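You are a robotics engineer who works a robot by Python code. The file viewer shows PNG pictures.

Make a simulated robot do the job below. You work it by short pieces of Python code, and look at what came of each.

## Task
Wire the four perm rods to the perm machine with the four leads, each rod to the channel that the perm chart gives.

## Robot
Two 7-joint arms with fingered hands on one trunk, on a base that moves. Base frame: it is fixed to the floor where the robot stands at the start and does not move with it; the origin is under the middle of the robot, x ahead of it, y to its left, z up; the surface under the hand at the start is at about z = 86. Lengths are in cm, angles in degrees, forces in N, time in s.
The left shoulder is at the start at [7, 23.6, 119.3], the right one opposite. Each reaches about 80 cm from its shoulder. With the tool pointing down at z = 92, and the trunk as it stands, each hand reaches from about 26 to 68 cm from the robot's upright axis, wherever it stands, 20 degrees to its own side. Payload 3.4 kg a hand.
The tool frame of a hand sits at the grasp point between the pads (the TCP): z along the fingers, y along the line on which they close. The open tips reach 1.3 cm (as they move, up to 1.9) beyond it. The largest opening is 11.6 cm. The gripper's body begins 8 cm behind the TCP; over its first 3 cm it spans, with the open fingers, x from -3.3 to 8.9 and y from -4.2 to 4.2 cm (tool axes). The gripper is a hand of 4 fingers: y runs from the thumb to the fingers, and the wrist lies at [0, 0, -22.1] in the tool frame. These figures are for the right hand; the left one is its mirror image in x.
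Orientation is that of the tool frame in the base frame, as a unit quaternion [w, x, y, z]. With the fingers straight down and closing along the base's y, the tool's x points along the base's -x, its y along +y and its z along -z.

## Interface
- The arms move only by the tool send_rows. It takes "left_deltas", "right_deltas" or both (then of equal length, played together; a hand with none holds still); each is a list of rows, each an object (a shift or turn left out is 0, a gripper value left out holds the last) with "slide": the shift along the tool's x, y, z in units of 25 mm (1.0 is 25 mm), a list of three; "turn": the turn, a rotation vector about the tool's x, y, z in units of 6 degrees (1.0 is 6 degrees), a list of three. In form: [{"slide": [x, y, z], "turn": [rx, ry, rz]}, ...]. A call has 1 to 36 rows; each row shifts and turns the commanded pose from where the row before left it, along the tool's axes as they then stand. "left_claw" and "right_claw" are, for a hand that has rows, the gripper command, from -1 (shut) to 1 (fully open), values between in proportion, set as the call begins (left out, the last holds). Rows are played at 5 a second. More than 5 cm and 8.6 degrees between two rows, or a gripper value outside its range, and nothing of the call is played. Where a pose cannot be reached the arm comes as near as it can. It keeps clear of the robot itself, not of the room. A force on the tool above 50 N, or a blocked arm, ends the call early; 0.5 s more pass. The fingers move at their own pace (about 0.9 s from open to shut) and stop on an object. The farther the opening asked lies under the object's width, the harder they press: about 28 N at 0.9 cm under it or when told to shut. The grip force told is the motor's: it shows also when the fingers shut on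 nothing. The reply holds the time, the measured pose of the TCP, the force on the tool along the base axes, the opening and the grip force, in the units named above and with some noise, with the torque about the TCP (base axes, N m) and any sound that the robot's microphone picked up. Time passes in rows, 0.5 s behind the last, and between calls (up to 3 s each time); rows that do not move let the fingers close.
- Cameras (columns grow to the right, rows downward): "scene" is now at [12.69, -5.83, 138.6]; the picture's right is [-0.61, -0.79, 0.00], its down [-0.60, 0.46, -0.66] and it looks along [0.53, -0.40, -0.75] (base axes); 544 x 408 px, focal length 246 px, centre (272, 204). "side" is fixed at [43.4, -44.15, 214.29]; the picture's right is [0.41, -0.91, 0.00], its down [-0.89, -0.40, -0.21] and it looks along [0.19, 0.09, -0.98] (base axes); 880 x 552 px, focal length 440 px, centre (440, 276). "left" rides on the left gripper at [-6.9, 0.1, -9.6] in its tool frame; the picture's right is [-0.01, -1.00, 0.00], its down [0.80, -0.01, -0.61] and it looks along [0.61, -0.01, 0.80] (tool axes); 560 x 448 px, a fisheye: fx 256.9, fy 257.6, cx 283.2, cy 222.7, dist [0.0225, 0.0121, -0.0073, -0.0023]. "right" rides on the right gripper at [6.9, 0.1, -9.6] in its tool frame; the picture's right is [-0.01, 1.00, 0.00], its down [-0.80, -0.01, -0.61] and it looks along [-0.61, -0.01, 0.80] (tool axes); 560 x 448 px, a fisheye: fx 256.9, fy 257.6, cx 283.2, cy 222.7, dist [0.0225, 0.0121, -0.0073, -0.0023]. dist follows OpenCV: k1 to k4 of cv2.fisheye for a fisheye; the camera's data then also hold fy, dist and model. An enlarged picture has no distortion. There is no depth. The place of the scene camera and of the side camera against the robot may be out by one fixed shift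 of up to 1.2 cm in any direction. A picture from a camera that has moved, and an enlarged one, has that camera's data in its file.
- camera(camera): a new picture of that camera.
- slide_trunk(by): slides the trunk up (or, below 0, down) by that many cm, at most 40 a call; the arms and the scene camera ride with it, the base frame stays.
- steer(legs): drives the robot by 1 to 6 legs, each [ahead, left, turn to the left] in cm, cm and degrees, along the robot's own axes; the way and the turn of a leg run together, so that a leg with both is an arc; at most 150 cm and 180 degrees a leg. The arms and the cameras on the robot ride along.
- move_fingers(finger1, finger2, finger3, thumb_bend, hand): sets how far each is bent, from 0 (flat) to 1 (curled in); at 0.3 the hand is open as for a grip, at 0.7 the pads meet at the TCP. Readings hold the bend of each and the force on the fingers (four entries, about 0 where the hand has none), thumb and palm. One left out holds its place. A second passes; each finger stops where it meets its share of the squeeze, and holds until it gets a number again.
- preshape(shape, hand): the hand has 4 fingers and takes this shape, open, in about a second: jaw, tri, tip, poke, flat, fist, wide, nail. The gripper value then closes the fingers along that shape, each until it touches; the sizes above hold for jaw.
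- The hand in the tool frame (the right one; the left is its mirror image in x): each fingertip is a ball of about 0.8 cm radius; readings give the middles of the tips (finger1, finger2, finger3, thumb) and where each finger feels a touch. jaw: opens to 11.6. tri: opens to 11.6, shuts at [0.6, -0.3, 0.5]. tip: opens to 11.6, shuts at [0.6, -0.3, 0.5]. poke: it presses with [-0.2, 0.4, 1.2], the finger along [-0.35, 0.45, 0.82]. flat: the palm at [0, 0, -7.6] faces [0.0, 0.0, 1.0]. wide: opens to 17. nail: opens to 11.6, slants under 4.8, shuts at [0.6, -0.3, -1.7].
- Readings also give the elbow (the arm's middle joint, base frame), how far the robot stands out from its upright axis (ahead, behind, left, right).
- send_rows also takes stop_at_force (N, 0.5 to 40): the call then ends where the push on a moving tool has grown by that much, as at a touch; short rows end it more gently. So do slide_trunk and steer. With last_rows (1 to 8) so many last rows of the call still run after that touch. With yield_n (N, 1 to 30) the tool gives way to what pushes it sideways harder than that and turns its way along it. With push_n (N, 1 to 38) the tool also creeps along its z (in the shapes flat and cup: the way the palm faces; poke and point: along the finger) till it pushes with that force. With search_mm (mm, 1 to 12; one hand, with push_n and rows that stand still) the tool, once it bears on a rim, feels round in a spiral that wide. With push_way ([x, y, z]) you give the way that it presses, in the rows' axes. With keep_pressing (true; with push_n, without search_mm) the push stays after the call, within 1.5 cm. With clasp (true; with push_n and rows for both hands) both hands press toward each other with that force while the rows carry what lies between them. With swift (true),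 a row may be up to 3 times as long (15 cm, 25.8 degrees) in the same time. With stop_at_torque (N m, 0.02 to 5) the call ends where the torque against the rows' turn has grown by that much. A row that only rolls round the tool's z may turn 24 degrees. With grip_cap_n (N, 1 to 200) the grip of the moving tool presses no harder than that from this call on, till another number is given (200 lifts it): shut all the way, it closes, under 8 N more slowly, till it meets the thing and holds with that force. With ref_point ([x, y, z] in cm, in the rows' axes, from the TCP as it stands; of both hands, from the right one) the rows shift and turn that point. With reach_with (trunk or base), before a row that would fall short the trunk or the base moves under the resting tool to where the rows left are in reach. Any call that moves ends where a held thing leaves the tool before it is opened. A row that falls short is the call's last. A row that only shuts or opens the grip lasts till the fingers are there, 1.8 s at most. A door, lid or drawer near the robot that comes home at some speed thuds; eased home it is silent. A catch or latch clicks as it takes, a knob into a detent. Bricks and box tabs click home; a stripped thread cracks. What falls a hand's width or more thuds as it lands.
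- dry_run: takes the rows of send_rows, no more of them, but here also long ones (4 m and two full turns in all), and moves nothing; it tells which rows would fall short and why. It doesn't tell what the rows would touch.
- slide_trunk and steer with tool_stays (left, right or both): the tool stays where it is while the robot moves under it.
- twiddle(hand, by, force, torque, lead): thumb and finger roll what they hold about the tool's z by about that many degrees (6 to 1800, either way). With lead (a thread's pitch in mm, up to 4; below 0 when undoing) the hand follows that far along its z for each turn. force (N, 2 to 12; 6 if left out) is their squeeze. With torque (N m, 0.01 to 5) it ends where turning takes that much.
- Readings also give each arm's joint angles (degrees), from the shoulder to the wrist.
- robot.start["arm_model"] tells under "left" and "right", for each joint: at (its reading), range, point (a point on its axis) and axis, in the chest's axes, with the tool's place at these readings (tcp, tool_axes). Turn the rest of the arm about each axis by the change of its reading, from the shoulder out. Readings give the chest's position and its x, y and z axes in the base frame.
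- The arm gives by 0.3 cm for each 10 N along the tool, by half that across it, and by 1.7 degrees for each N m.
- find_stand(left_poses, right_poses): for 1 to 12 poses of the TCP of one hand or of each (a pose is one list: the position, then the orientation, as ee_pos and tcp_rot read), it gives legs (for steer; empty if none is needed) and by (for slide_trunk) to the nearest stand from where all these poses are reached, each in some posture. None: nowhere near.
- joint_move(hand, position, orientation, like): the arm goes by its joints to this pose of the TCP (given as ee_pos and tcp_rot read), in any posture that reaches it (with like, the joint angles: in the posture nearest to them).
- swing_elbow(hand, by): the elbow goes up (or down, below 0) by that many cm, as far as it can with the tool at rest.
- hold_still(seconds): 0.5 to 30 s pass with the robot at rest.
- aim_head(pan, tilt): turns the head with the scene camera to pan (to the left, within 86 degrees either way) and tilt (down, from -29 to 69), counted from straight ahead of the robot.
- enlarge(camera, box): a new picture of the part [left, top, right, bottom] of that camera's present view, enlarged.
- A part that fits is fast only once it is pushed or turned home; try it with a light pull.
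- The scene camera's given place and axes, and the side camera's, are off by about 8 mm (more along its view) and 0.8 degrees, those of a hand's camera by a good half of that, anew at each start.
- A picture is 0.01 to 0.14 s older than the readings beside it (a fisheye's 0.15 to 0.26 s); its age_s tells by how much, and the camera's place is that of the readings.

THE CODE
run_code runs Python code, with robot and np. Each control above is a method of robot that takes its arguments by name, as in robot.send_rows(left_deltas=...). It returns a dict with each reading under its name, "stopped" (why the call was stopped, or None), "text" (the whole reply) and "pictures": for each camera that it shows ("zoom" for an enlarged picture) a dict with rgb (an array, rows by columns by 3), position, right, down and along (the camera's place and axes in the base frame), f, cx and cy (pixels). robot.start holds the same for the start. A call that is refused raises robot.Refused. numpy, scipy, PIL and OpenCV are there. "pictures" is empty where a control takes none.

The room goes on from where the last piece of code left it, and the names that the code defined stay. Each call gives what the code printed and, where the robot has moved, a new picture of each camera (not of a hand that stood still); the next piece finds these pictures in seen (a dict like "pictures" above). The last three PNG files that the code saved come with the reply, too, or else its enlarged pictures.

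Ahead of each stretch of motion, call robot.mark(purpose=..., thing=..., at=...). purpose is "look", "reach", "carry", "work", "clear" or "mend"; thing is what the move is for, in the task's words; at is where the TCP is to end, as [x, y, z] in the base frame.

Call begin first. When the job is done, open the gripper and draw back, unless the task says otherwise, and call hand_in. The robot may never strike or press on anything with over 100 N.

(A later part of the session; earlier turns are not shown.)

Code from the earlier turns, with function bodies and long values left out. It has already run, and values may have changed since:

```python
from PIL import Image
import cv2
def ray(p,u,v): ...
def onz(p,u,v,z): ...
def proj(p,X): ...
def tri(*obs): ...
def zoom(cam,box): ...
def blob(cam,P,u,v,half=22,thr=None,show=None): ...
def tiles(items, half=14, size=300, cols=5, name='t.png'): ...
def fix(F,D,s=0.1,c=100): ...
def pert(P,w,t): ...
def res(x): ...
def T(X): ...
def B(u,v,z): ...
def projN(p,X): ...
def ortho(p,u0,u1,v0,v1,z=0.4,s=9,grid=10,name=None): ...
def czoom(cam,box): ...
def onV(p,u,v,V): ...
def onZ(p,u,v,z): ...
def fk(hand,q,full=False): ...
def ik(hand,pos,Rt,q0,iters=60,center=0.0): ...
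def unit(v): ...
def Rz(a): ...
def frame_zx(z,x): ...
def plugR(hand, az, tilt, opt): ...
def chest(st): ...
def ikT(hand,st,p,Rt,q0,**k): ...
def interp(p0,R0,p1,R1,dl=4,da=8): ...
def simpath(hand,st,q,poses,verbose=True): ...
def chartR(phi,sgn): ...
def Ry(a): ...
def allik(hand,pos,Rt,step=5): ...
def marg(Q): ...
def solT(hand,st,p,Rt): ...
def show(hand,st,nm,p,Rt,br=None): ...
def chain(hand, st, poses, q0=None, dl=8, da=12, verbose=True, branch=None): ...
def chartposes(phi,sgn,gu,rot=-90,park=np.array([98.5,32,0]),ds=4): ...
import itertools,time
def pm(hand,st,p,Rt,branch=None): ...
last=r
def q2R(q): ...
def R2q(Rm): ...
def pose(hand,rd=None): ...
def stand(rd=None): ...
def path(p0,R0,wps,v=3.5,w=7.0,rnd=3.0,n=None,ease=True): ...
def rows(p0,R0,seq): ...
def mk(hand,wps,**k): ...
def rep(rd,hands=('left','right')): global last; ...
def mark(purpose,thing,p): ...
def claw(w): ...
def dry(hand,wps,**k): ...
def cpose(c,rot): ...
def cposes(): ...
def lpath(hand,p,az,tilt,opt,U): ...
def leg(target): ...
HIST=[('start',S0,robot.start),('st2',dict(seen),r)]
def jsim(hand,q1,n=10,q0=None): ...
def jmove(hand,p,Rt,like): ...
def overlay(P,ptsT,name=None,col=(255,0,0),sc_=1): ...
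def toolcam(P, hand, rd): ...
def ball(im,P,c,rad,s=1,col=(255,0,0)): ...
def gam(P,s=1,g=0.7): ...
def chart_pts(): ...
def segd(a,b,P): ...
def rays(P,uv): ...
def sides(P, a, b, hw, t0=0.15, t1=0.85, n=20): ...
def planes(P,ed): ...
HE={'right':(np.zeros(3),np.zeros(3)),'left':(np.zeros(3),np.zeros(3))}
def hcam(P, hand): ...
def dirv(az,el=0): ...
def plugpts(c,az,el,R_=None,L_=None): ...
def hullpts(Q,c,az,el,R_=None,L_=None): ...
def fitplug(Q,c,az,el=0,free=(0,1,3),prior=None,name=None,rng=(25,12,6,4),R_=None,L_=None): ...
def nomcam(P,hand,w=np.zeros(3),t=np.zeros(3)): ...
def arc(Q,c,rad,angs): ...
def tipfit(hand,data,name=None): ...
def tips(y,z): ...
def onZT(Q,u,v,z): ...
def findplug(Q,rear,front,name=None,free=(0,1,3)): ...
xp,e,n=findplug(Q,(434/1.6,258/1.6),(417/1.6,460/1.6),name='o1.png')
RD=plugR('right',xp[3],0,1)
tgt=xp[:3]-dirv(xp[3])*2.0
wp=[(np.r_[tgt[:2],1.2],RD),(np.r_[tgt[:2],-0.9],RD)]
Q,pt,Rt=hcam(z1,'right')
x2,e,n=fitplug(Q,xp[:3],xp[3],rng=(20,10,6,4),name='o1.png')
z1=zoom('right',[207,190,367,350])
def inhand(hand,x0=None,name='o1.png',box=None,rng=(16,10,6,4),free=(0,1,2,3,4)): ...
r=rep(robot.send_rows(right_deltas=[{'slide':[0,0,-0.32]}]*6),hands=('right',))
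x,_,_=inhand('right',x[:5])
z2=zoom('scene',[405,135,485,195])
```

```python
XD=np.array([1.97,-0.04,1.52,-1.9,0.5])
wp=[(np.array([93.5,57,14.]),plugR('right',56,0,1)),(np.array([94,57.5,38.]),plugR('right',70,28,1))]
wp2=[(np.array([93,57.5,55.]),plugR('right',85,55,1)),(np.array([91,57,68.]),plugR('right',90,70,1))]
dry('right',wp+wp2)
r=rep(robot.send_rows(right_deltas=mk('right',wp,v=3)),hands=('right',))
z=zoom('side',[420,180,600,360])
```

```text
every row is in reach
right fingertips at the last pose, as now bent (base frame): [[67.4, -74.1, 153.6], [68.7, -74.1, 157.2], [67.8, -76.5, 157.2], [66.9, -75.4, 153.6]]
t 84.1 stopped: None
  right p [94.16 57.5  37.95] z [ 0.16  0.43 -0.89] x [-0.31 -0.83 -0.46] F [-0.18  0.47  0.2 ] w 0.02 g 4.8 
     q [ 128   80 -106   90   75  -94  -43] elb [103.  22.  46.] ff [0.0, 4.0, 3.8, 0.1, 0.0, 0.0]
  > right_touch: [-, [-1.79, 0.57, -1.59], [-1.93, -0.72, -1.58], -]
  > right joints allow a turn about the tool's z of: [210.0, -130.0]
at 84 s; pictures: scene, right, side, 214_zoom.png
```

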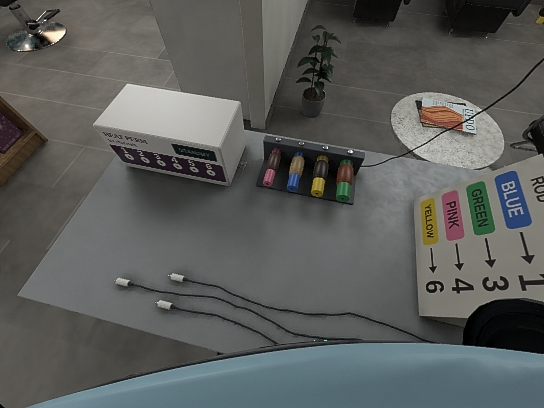

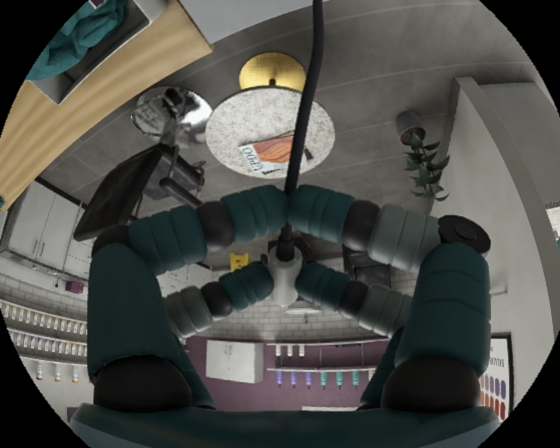

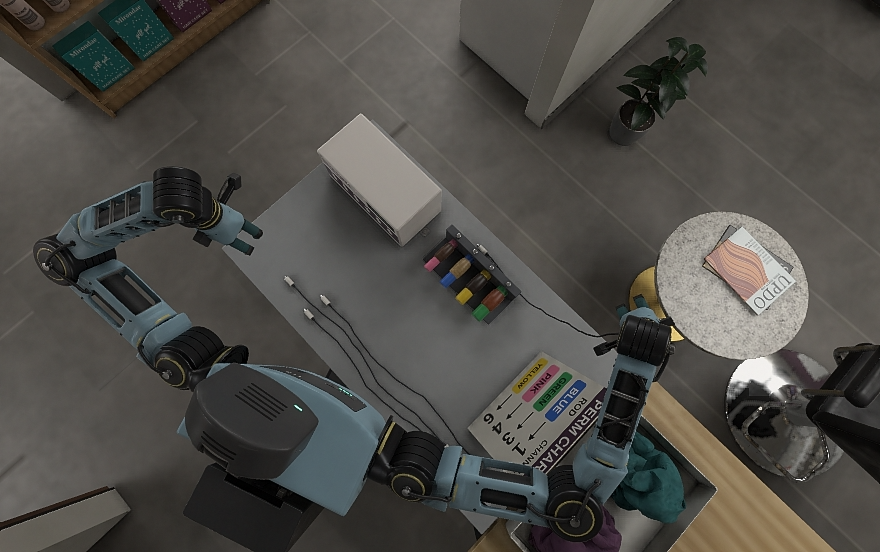

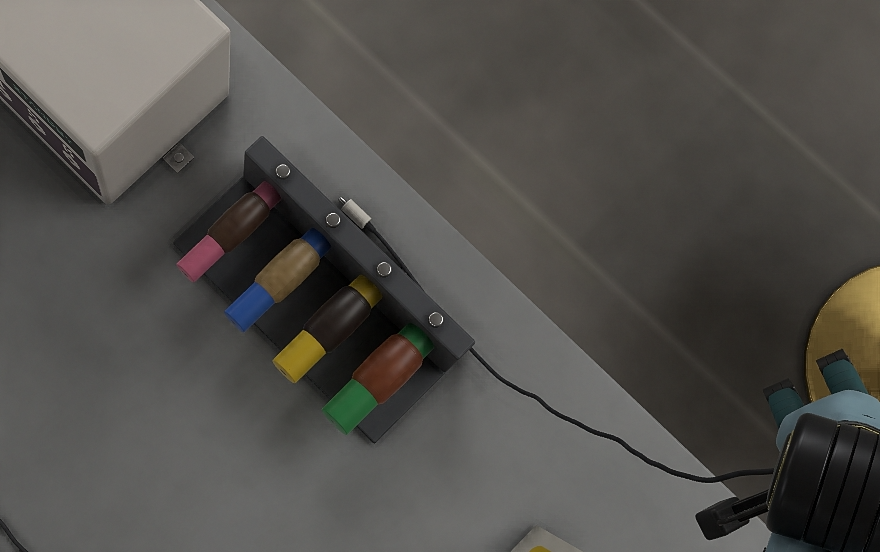

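```python
r=rep(robot.send_rows(right_deltas=mk('right',wp2,v=2.2)),hands=('right',))
z=zoom('scene',[330,60,544,220])
```

```text
t 87.8 stopped: None
  right p [90.88 56.93 68.26] z [-0.    0.94 -0.34] x [-0.   -0.34 -0.94] F [0.64 0.57 0.  ] w 0.02 g 4.7 
     q [144  73 -88  87  66 -83 -64] elb [102.  22.  51.] ff [0.0, 4.1, 3.7, 0.1, 0.0, 0.0]
  > right_touch: [-, [-1.83, 0.6, -1.59], [-1.87, -0.71, -1.59], -]
  > right joints allow a turn about the tool's z of: [240.0, -110.0]
at 88 s; pictures: scene, right, side, 217_zoom.png
```

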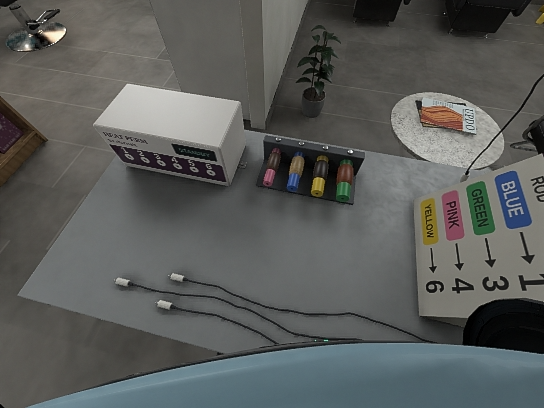

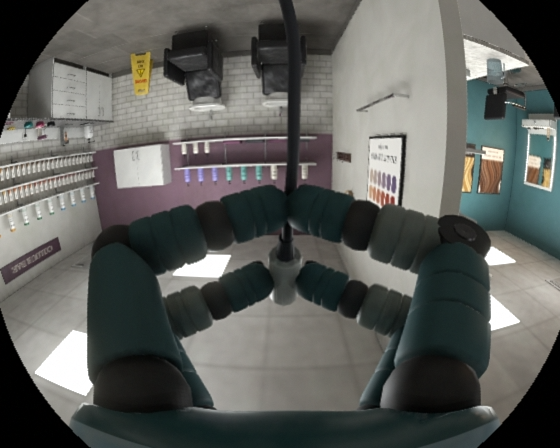

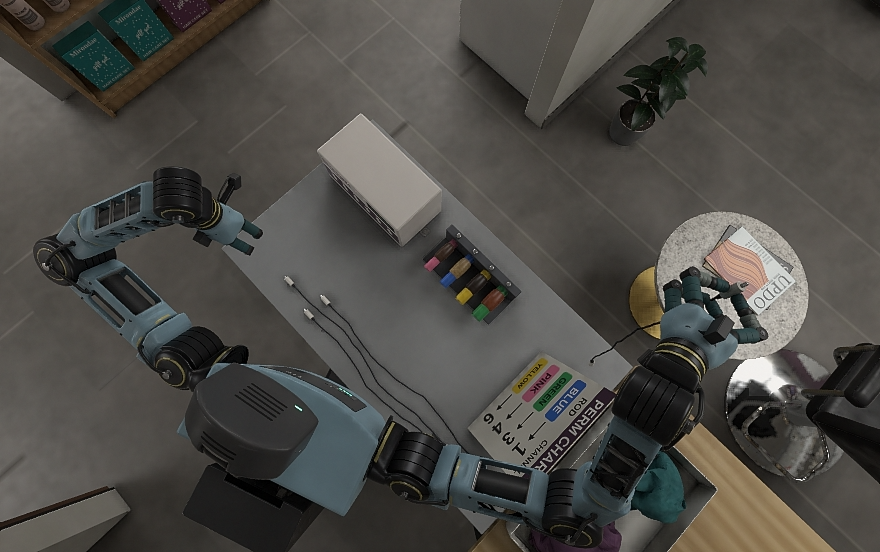

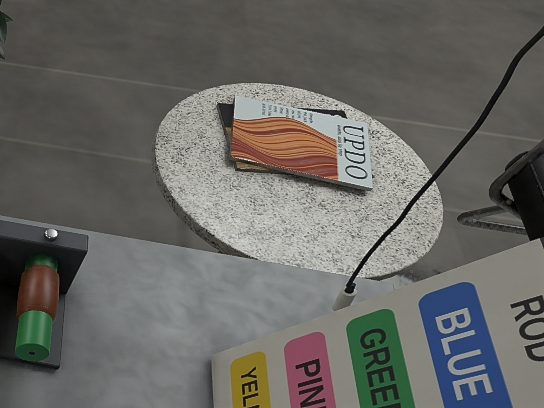

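```python
r=rep(robot.slide_trunk(by=11),hands=('right',))
wp=[(np.array([78,53,79.5]),plugR('right',98,70,1)),(np.array([58,36,79.5]),plugR('right',118,70,1))]
d=dry('right',wp,v=2.6,rnd=8)
if 'every row is in reach' in d['text']:
    r=rep(robot.send_rows(right_deltas=mk('right',wp,v=2.6,rnd=8)),hands=('right',))
```

```text
t 92.9 stopped: None
  right p [90.92 57.02 79.16] z [-0.    0.94 -0.34] x [-0.   -0.34 -0.94] F [0.23 0.52 0.9 ] w 0.02 g 4.9 
     q [145  72 -89  87  67 -83 -64] elb [102.  21.  62.] ff [0.0, 4.1, 3.7, 0.1, 0.0, 0.0]
  > right_touch: [-, [-1.8, 0.56, -1.62], [-1.89, -0.73, -1.59], -]
every row is in reach
right fingertips at the last pose, as now bent (base frame): [[59.0, -36.8, 164.8], [60.2, -36.2, 168.4], [60.5, -38.6, 168.4], [59.2, -38.1, 164.8]]
t 97.7 stopped: None
  right p [58.04 35.78 79.31] z [-0.44  0.83 -0.34] x [ 0.17 -0.3  -0.94] F [ 0.36  0.46 -1.6 ] w 0.02 g 5.1 
     q [149  46 -81 111  86 -88 -29] elb [93. 23. 71.] ff [0.0, 3.9, 3.6, 0.1, 0.0, 0.0]
  > right_touch: [-, [-1.86, 0.65, -1.56], [-1.91, -0.65, -1.6], -]
  > right joints allow a turn about the tool's z of: [200.0, -140.0]
at 98 s; pictures: scene, right, left, side
```

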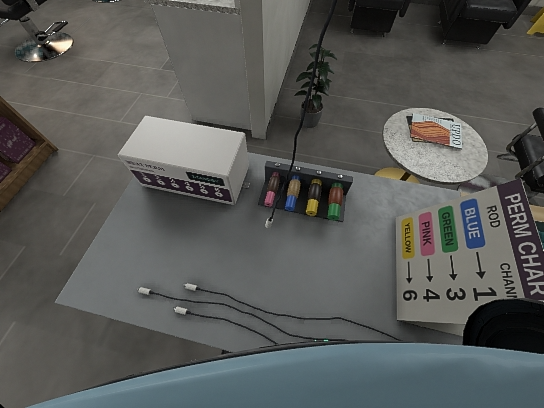

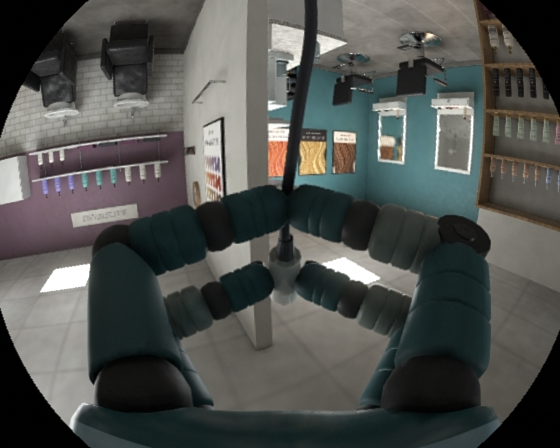

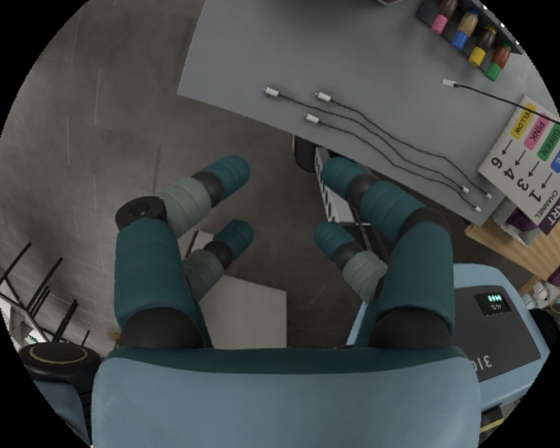

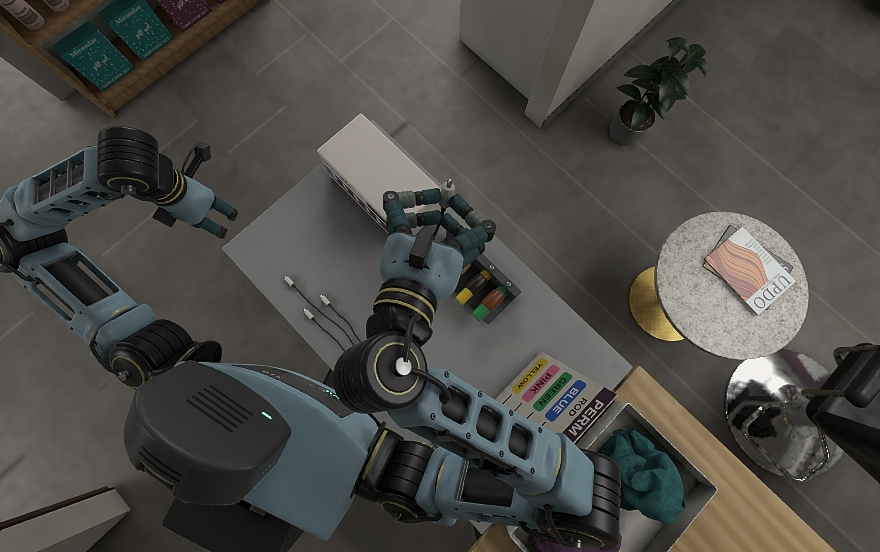

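```python
def lpath(hand,p,az,U,tilt=0):
    R0=plugR(hand,az,0,1);R1=plugR(hand,90,tilt,1)
    return [('above',(p[0],p[1],5),R0),('pick',(p[0],p[1],-1.5),R0),('up',(p[0],p[1]+2,4),R0),('pre',(U,29,3.6),R1),('in',(U,36,3.4),R1)]
out=[]
for U,V,hd,z in itertools.product((44,47,50),(-19,-16.5,-14),(-4,2,8),(132,136,140)):
    st=(U,V,hd,z)
    l=[chain('left',st,lpath('left',p,180,Us,3),verbose=False,branch=-1)[0] for p,Us in [((36,12.3),9.2),((24,8.5),23.6),((36,6.3),33.2)]]
    if min(l)<8: continue
    rr=[chain('right',st,lpath('right',p,0,Us),verbose=False,branch=-1)[0] for p,Us in [((98,6),61.6),((86,9),48.6),((70,14),55)]]
    c=chain('right',st,cposes(),verbose=False,branch=-1)[0]
    out.append((round(min([c]+l+rr)),st,round(c),np.round(l),np.round(rr)))
for o in sorted(out,key=lambda o:-o[0])[:12]: print(o)
```

```text
(20, (44, -16.5, 2, 140), 22, array([35., 20., 26.]), array([31., 24., 26.]))
(19, (44, -14, 8, 140), 21, array([35., 21., 27.]), array([29., 27., 19.]))
(19, (47, -14, 8, 140), 22, array([32., 20., 24.]), array([28., 23., 19.]))
(19, (50, -14, 8, 140), 24, array([28., 20., 21.]), array([28., 20., 19.]))
(17, (44, -14, 2, 140), 24, array([31., 17., 24.]), array([30., 28., 22.]))
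(17, (47, -14, 2, 140), 26, array([28., 17., 20.]), array([29., 25., 22.]))
(17, (50, -14, 2, 140), 29, array([25., 17., 18.]), array([28., 19., 22.]))
(15, (44, -16.5, 8, 136), 16, array([33., 17., 23.]), array([25., 23., 15.]))
(15, (47, -16.5, 8, 136), 17, array([29., 17., 20.]), array([23., 19., 15.]))
(15, (50, -16.5, 8, 136), 20, array([25., 17., 17.]), array([23., 15., 15.]))
(14, (44, -14, -4, 140), 22, array([27., 14., 20.]), array([32., 21., 26.]))
(13, (44, -19, 2, 136), 13, array([32., 17., 23.]), array([28., 22., 23.]))
at 98 s; pictures: none, as the robot has not moved
```

```python
ST2=(46.5,-14.5,4,140)
r=rep(robot.steer(legs=[leg(ST2)])); st=stand(); print(st)
RLw=plugR('left',180,0,1)
for pw in [(2,16,24),(4,14,16),(0,20,20)]:
    show('left',st,str(pw),pw,RLw)
```

```text
t 102.8 stopped: None
  left p [16.73 15.66 52.14] z [ 0. -0. -1.] x [ 0.07 -1.    0.  ] F [-1.32 -0.19  0.  ] w 3.35 g 0.1 
     q [129  72 -88 122 -56 115 -32] elb [-3. -2. 60.] ff [0.0, 0.0, 0.0, 0.1, 0.0, 0.0]
  right p [56.52 29.18 79.33] z [-0.18  0.92 -0.34] x [ 0.07 -0.34 -0.94] F [-0.45  0.04  0.1 ] w 0.02 g 4.8 
     q [149  46 -81 111  86 -88 -29] elb [87.  7. 71.] ff [0.0, 3.8, 3.6, 0.0, 0.0, 0.0]
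  > right_touch: [-, [-1.75, 0.63, -1.57], [-1.9, -0.73, -1.54], -]
(np.float64(46.44523917585236), np.float64(-14.137634116071034), np.float64(4.27647413111346), 139.8)
(2, 16, 24) L=33
      N+ m=12 n=17 [127 -11 135 123  71  43  87] elb [24 14 68]
      N- m=21 n=18 [-44  72  38 123  75 -91  16] elb [ -4 -14  47]
(4, 14, 16) L=33
      N+ m=13 n=19 [ -50   74   26  123 -113   75 -159] elb [ -4 -14  47]
      N- m=21 n=24 [-33  57  19 123  57 -90  13] elb [ -1 -16  40]
(0, 20, 20) L=38
      N+ m=13 n=22 [113 -10 133 110  77  48  90] elb [23 17 62]
      N- m=34 n=28 [-19  80   5 110  76 -80  14] elb [ -5 -10  48]
at 103 s; pictures: scene, right, left, side
```

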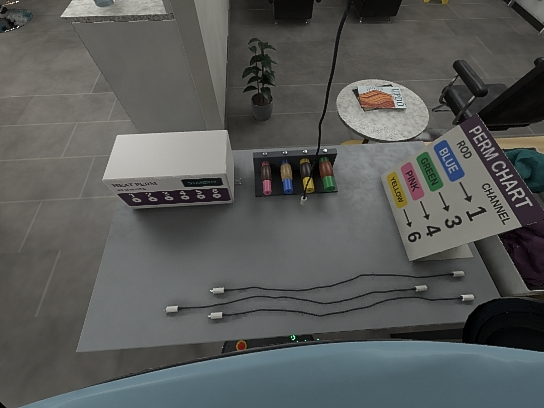

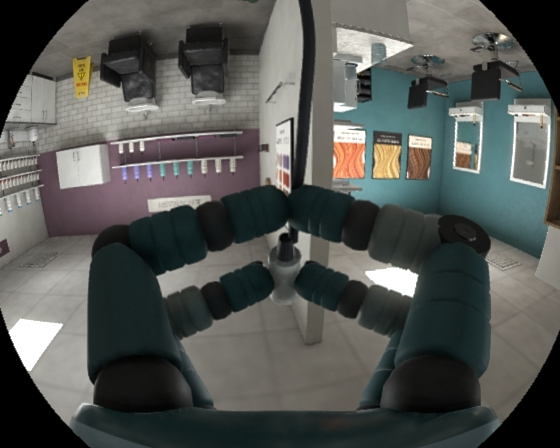

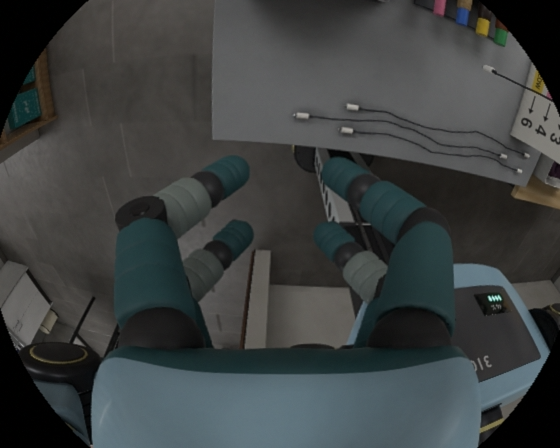

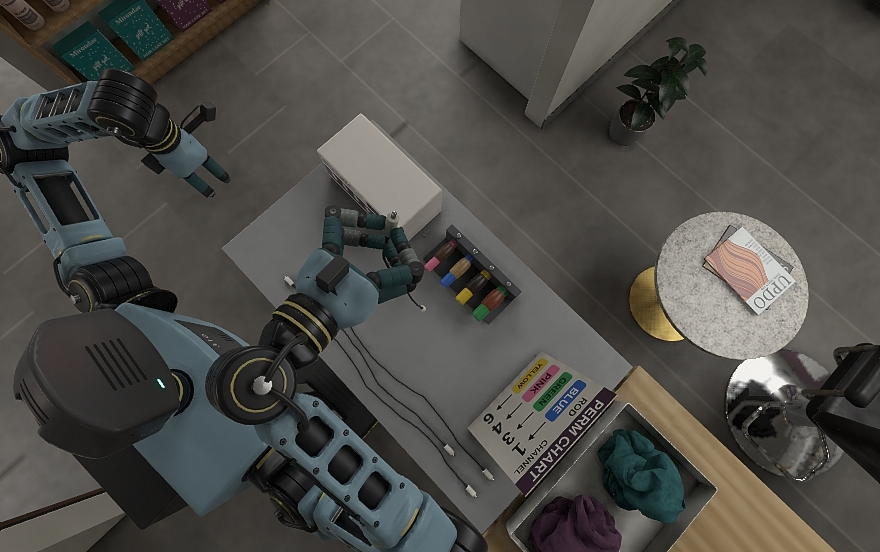

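```python
HIST.append(('st2b',dict(seen),r))
z=zoom('right',[207,160,367,320]); Image.fromarray(gam(z,1.5,0.6)).save('o1.png')
z=zoom('side',[330,190,450,320]); Image.fromarray(gam(z,1,0.7)).save('o2.png')
```

```text
at 106 s; pictures: o1.png, o2.png
```

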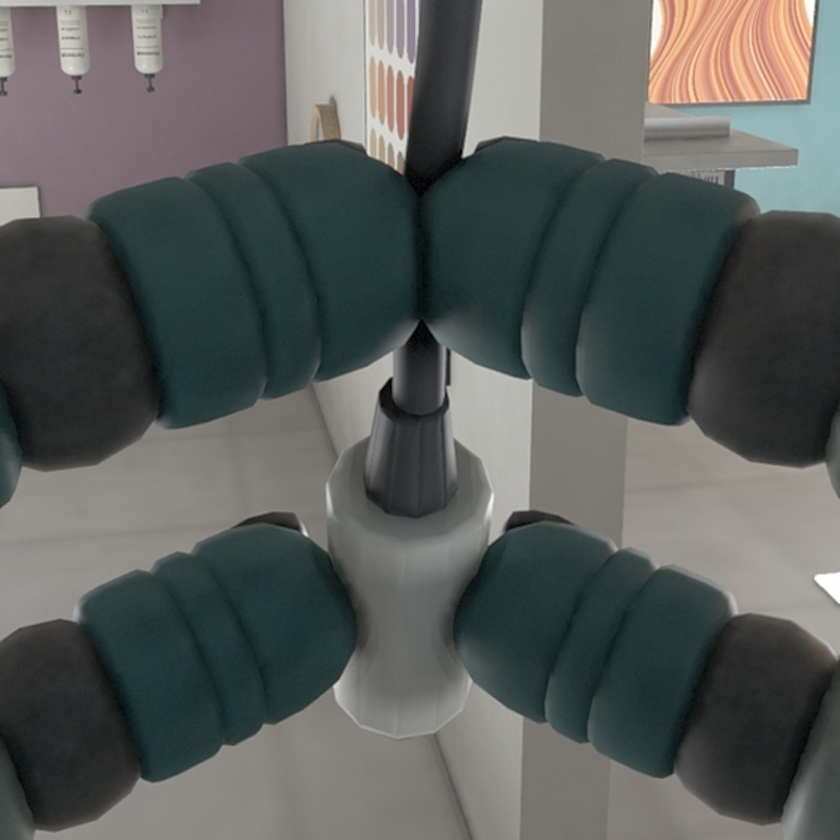

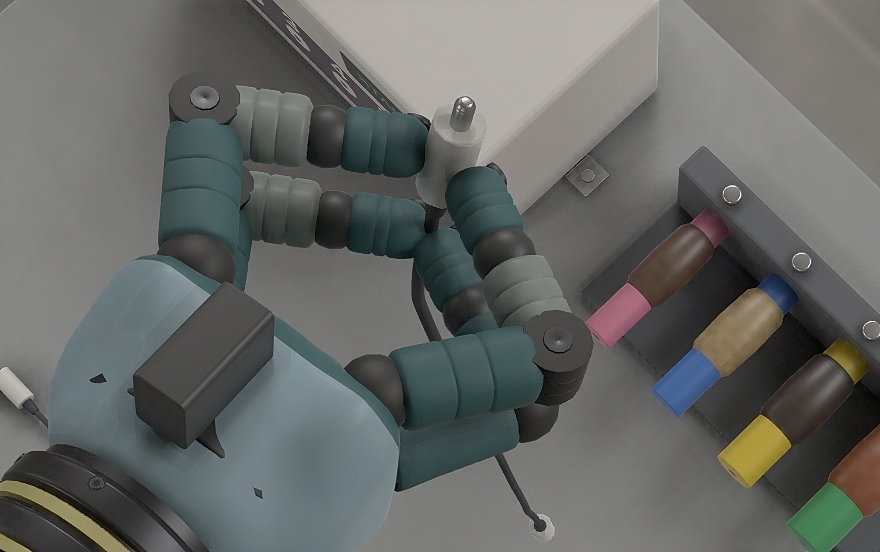

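```python
z=czoom('side',[115,95,245,205]); p,Rm=pose('left')
im=gam(z,1.2,0.6)
def mk3(X,col,lab=None):
    u,v=(proj(z,B(*(p+Rm@np.array(X))))+.5)*1.2-.5; cv2.circle(im,(int(u),int(v)),2,col,-1)
    if lab: cv2.putText(im,lab,(int(u)+3,int(v)),0,0.35,col,1)
for t in last['left_fingertips']: mk3(t,(255,0,0))
mk3((-6.9,0,-9.6-.45),(255,0,0))
for xx in (3,4,5,6,7):
    for zz in (-8,-10,-12,-14,-16): mk3((xx,0.7,zz),(255,255,0),'%d,%d'%(xx,zz) if xx==7 else None)
Image.fromarray(im).save('o1.png')
```

```text
at 106 s; pictures: o1.png
```

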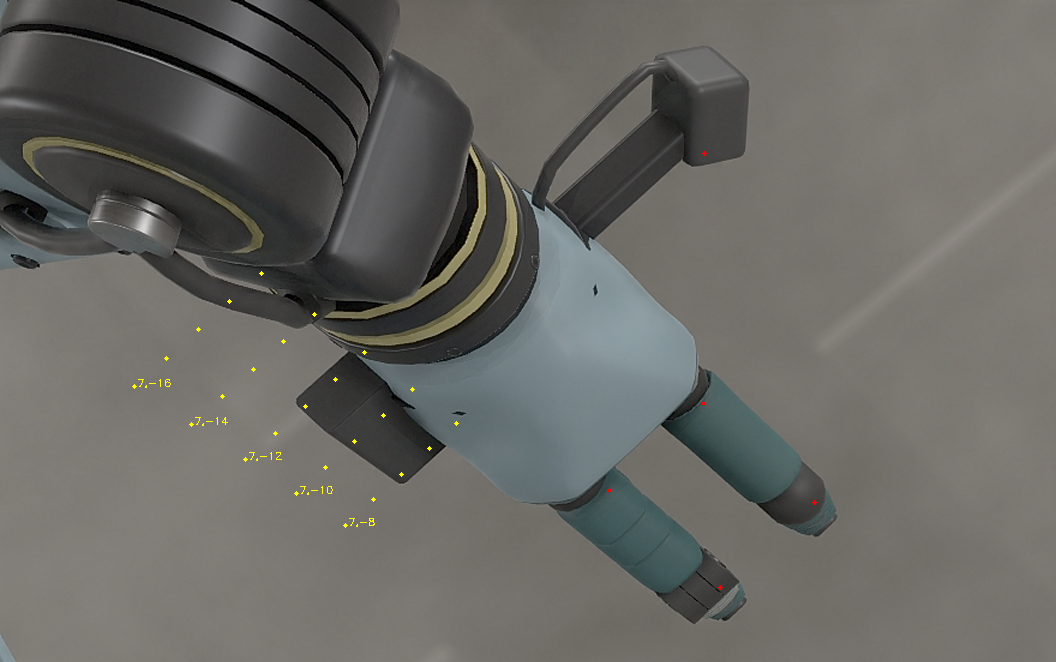

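```python
pw=np.array([3,15,26.]); Q,E,L=solT('left',st,pw,RLw); m=(Q[:,5]<0)&(Q[:,1]<90); i=np.argmax(np.where(m,marg(Q),-99)); print(Q[i],E[i],L)
mark('reach','fourth lead, machine end',pw)
try:
    r=rep(jmove('left',pw,RLw,Q[i]))
except robot.Refused as e: print('refused',e)
```

```text
[-47.29  70.54  44.11 126.87  76.63 -94.12  18.12] [ -3.84 -14.68  46.7 ] 31.060100205448887
t 111.8 stopped: None
  left p [ 2.96 14.93 25.99] z [ 0.  0. -1.] x [-1. -0. -0.] F [-0.06 -0.67 -0.2 ] w 3.35 g 0.0 
     q [-45  70  43 127  76 -95  17] elb [ -3. -15.  46.] ff [0.1, 0.1, 0.0, 0.0, 0.1, 0.0]
  right p [56.68 29.07 79.34] z [-0.18  0.92 -0.34] x [ 0.07 -0.33 -0.94] F [-0.52 -0.31 -0.4 ] w 0.02 g 5.1 
     q [149  46 -81 111  86 -88 -29] elb [87.  7. 71.] ff [0.1, 3.9, 3.6, 0.0, 0.1, 0.0]
  > right_touch: [-, [-1.79, 0.68, -1.59], [-1.86, -0.79, -1.59], -]
at 112 s; pictures: scene, left, side
```

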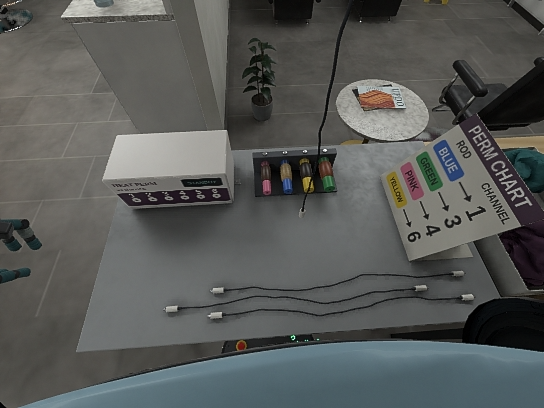

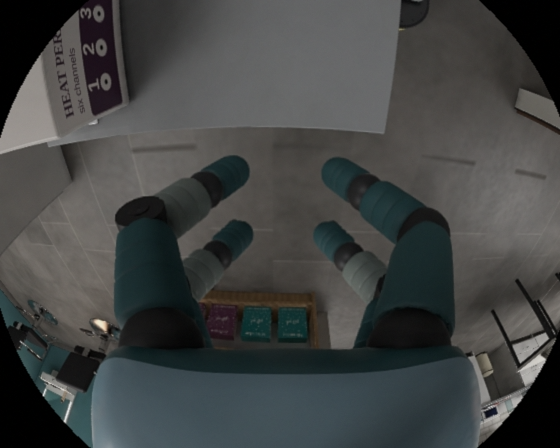

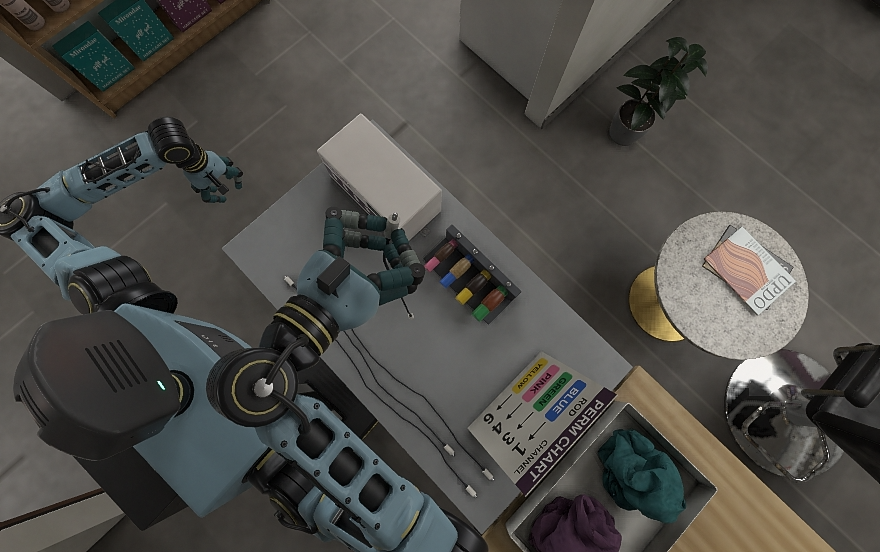

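```python
HIST.append(('leftWait',dict(seen),r))
PRr=lambda az,t: plugR('right',az,t,1)
lay=[((38,27,78),PRr(125,68)),((22,27,69),PRr(138,62)),((23,26.5,63.5),PRr(138,57)),((35,24,52),PRr(132,42)),((48,21.5,39),PRr(120,22)),((60,20,27),PRr(105,8)),((67,22,16),PRr(94,0)),((68.2,28.5,6.5),PRr(90,0))]
lay=[(np.array(p,float),Rm) for p,Rm in lay]
chain('right',st,[('now',*pose('right'))]+[('w%d'%i,p,Rm) for i,(p,Rm) in enumerate(lay)],branch=-1)
for a in (lay[:2],):
    dry('right',a,v=2.6,rnd=5)
p0,R0=pose('right'); seq=path(p0,R0,lay,v=4.2,w=8,rnd=4); print(len(seq)); print(robot.dry_run(right_deltas=rows(p0,R0,seq))['text'])
```

```text
now      L38 m 24 [146  47 -78 111  85 -90 -30] elb [86  7 71]
  w0       L41 m 27 [143  26 -79 100  89 -70 -31] elb [78 10 74]
  w1       L46 m 25 [133   2 -82  86  84 -59 -33] elb [66 14 72]
  w2       L44 m 27 [130   4 -85  93  84 -60 -30] elb [67 15 71]
  w3       L34 m 25 [121  22 -85 119  85 -71 -22] elb [75 18 67]
  w4       L27 m  8 [112  38 -95 136  87 -77 -16] elb [82 17 62]
  w5       L24 m  2 [ 107   58 -118  142   78  -73  -16] elb [90 13 57]
  w6       L31 m 18 [  93   63 -125  126   71  -64  -23] elb [92 11 52]
  w7       L42 m 18 [  84   48 -129   99   76  -48  -28] elb [87 16 49]
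every row is in reach
right fingertips at the last pose, as now bent (base frame): [[63.7, -0.7, 154.7], [65.1, 0.4, 158.1], [66.1, -1.7, 158.1], [64.3, -1.9, 154.7]]
30
every row is in reach
right fingertips at the last pose, as now bent (base frame): [[49.4, -42.5, 94.8], [53.1, -43.5, 94.9], [52.3, -45.7, 94.9], [49.0, -43.7, 94.8]]
at 112 s; pictures: scene, side
```

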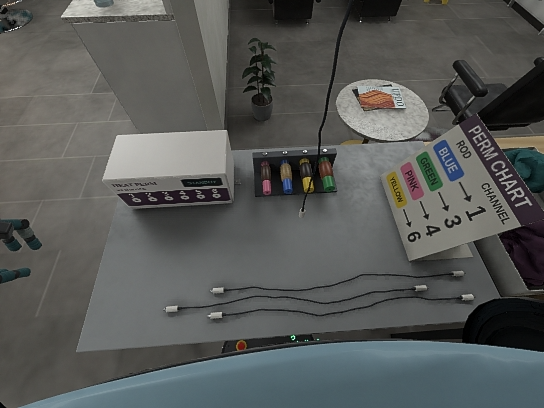

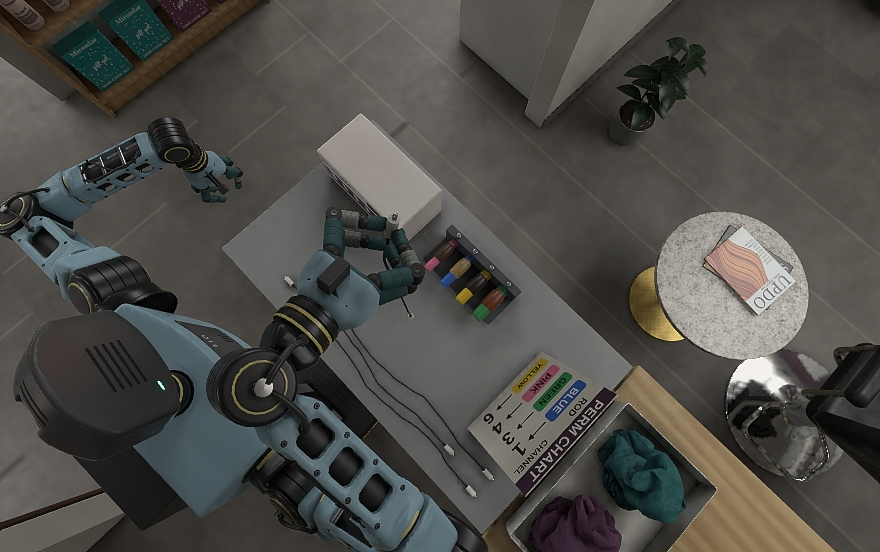

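```python
lay[3]=(np.array([35,25.5,52.]),lay[3][1]); lay[4]=(np.array([48,24,39.]),lay[4][1]); lay[5]=(np.array([60,23,27.]),lay[5][1]); lay[6]=(np.array([67,23.5,16.]),lay[6][1])
mark('carry','fourth lead',(68.2,35,3.4))
rw=mk('right',lay[:5],v=2.6,w=7,rnd=3); print(len(rw))
r=rep(robot.send_rows(right_deltas=rw),hands=('right',))
```

```text
32
t 119.4 stopped: None
  right p [48.08 23.9  38.82] z [-0.19  0.32 -0.93] x [ 0.47 -0.8  -0.37] F [ 0.48 -0.14 -0.5 ] w 0.02 g 4.7 
     q [ 120   38 -102  132   91  -71  -20] elb [83. 16. 64.] ff [0.0, 3.5, 3.3, 0.0, 0.1, 0.0]
  > right_touch: [-, [-1.76, 0.47, -1.52], [-1.96, -0.62, -1.49], -]
  > right joints allow a turn about the tool's z of: [190.0, -150.0]
at 119 s; pictures: scene, right, side
```

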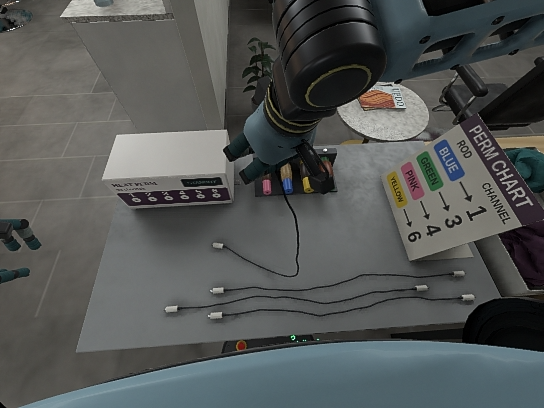

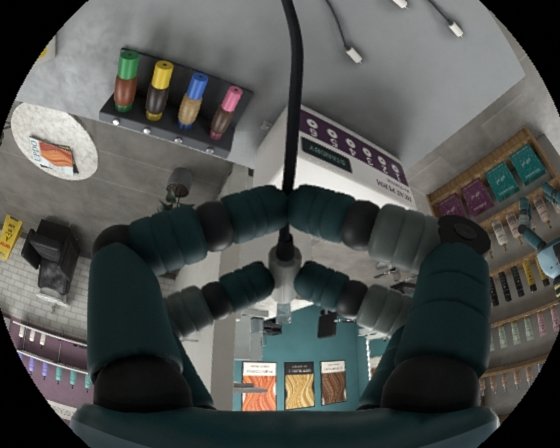

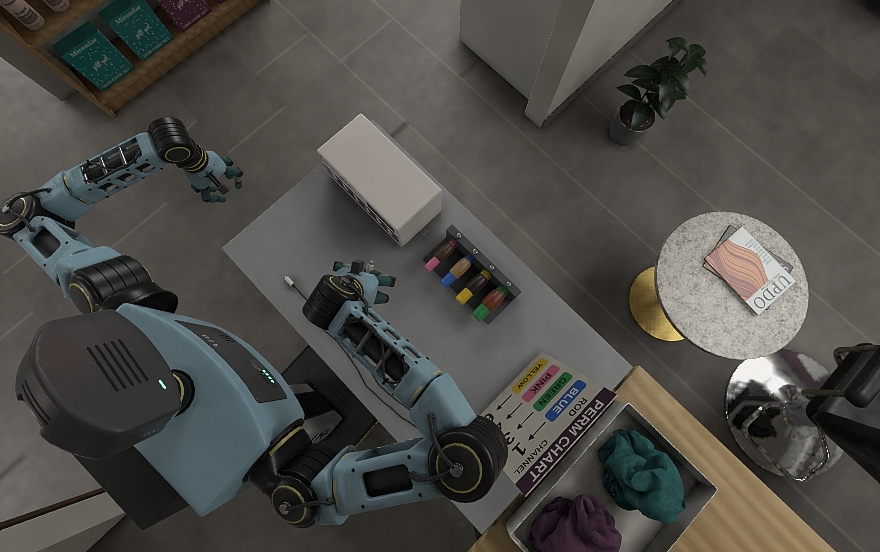

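```python
zRods1=zoom('right',[95,35,275,165]); zM1=zoom('right',[285,85,425,225]); HIST.append(('layD',dict(seen,zR=zRods1,zM=zM1),r))
wp=[(np.array([62,25,27.]),lay[5][1]),(np.array([70,26,16.]),lay[6][1]),(np.array([68.2,28.5,5.5]),lay[7][1])]
r=rep(robot.send_rows(right_deltas=mk('right',wp,v=3,rnd=3)),hands=('right',))
zG1=zoom('right',[187,150,387,350]); Image.fromarray(gam(zG1,1.5,0.7)).save('o1.png')
Image.fromarray(gam(zRods1,1.3,0.7)).save('o2.png')
```

```text
t 123.1 stopped: None
  right p [67.96 28.38  5.6 ] z [-0. -0. -1.] x [-0. -1.  0.] F [-0.53  1.08 -0.1 ] w 0.02 g 4.8 
     q [  78   49 -122   99   73  -51  -28] elb [88. 15. 48.] ff [0.0, 0.0, 0.0, 0.0, 0.0, 0.0]
  > right joints allow a turn about the tool's z of: [200.0, -140.0]
at 123 s; pictures: scene, right, side, o1.png, o2.png
```

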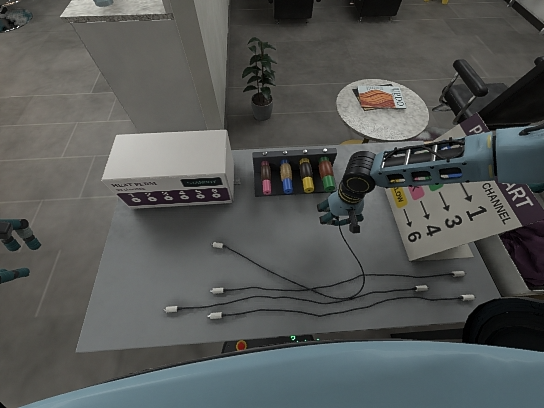

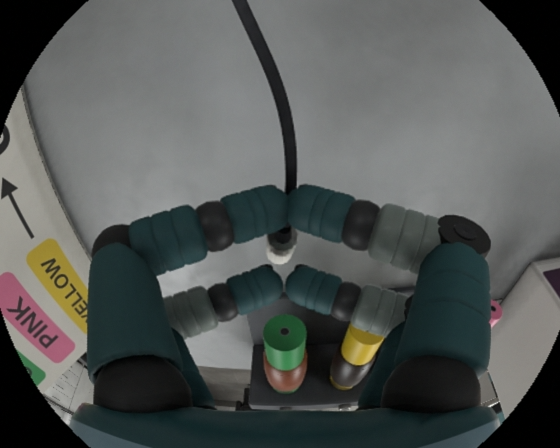

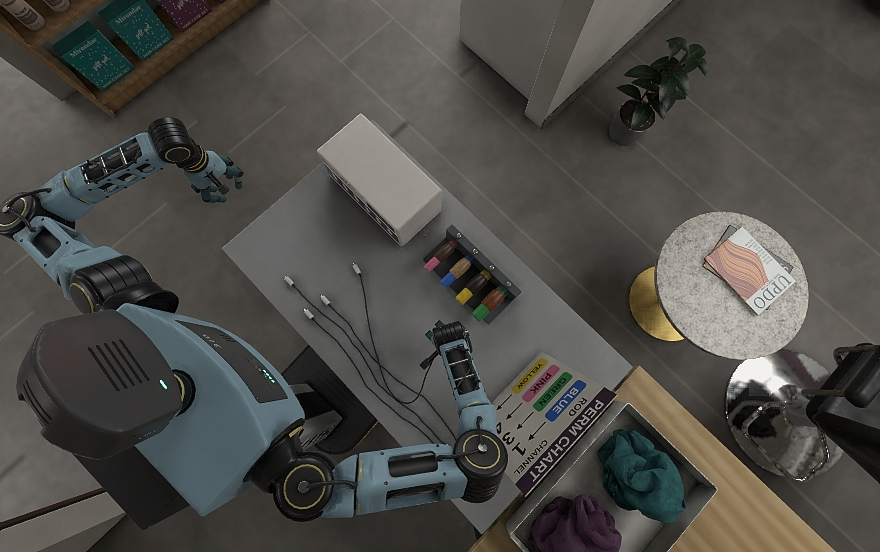

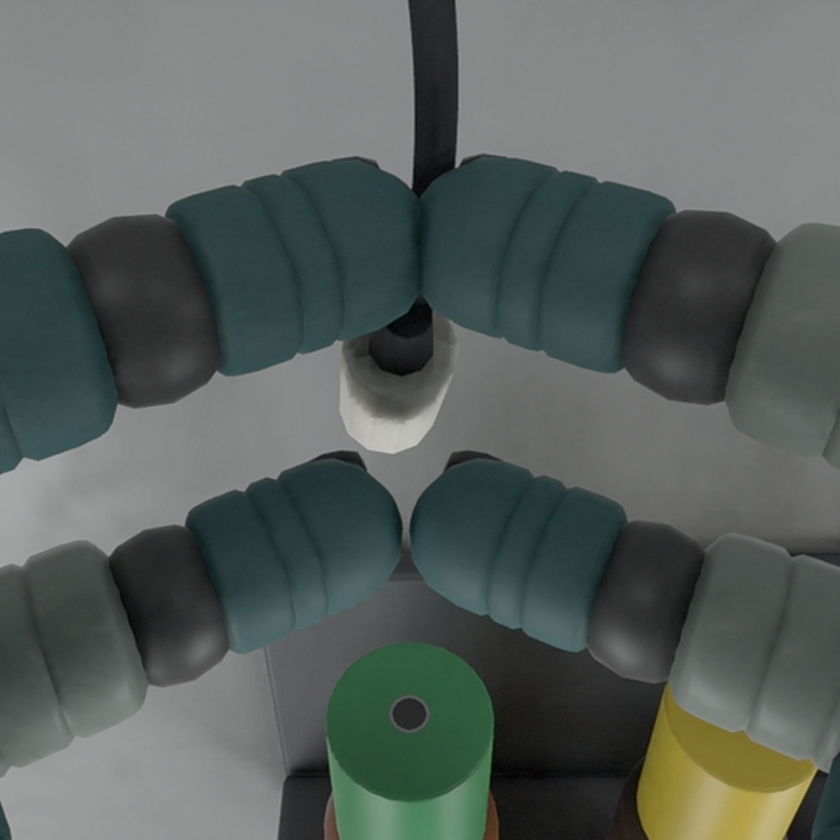

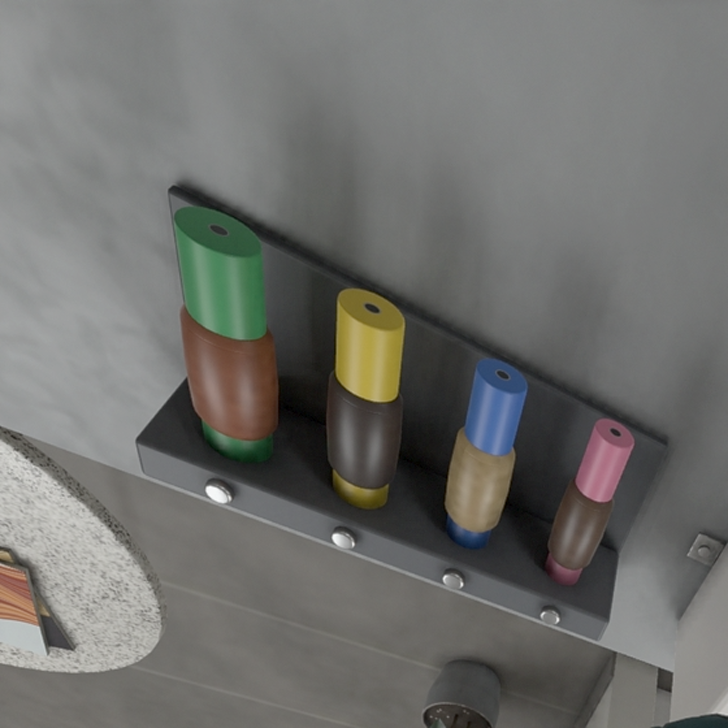

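```python
HIST.append(('green1',dict(seen,zG=zG1),r))
mark('mend','fourth lead',(68,25.5,-1.0))
R90=PRr(90,0)
r=rep(robot.send_rows(right_deltas=mk('right',[(np.array([68,27.8,2.5]),R90),(np.array([68,25.5,-0.8]),R90)],v=1.4,rnd=1)),hands=('right',))
r=rep(robot.send_rows(right_deltas=[{}],right_claw=claw(2.7)),hands=('right',))
z1=zoom('right',[207,170,367,330]); Image.fromarray(gam(z1,1.4,0.7)).save('o1.png')
```

```text
t 125.1 stopped: None
  right p [68.15 25.84 -0.74] z [-0.  0. -1.] x [-0. -1. -0.] F [0.96 1.12 5.2 ] w 0.02 g 4.3 
     q [  70   45 -124   92   66  -44  -23] elb [86. 15. 44.] ff [0.0, 4.7, 4.3, 0.2, 0.1, 0.0]
  > right_touch: [-, [-1.44, 0.42, -1.22], [-2.24, -0.63, -1.18], -]
  > right joints allow a turn about the tool's z of: [210.0, -150.0]
t 126.9 stopped: None
  right p [68.21 25.81 -0.76] z [-0.  0. -1.] x [-0. -1. -0.] F [-0.8  -0.42  0.6 ] w 2.7 g 0.1 
     q [  70   45 -124   92   66  -44  -23] elb [86. 15. 44.] ff [0.0, 0.1, 0.0, 0.0, 0.0, 0.0]
  > left_mean force: [0.16, 0.0, -0.04]
  > right_mean force: [0.27, 0.02, 1.01]
  > right joints allow a turn about the tool's z of: [210.0, -150.0]
at 127 s; pictures: scene, right, side, o1.png
```

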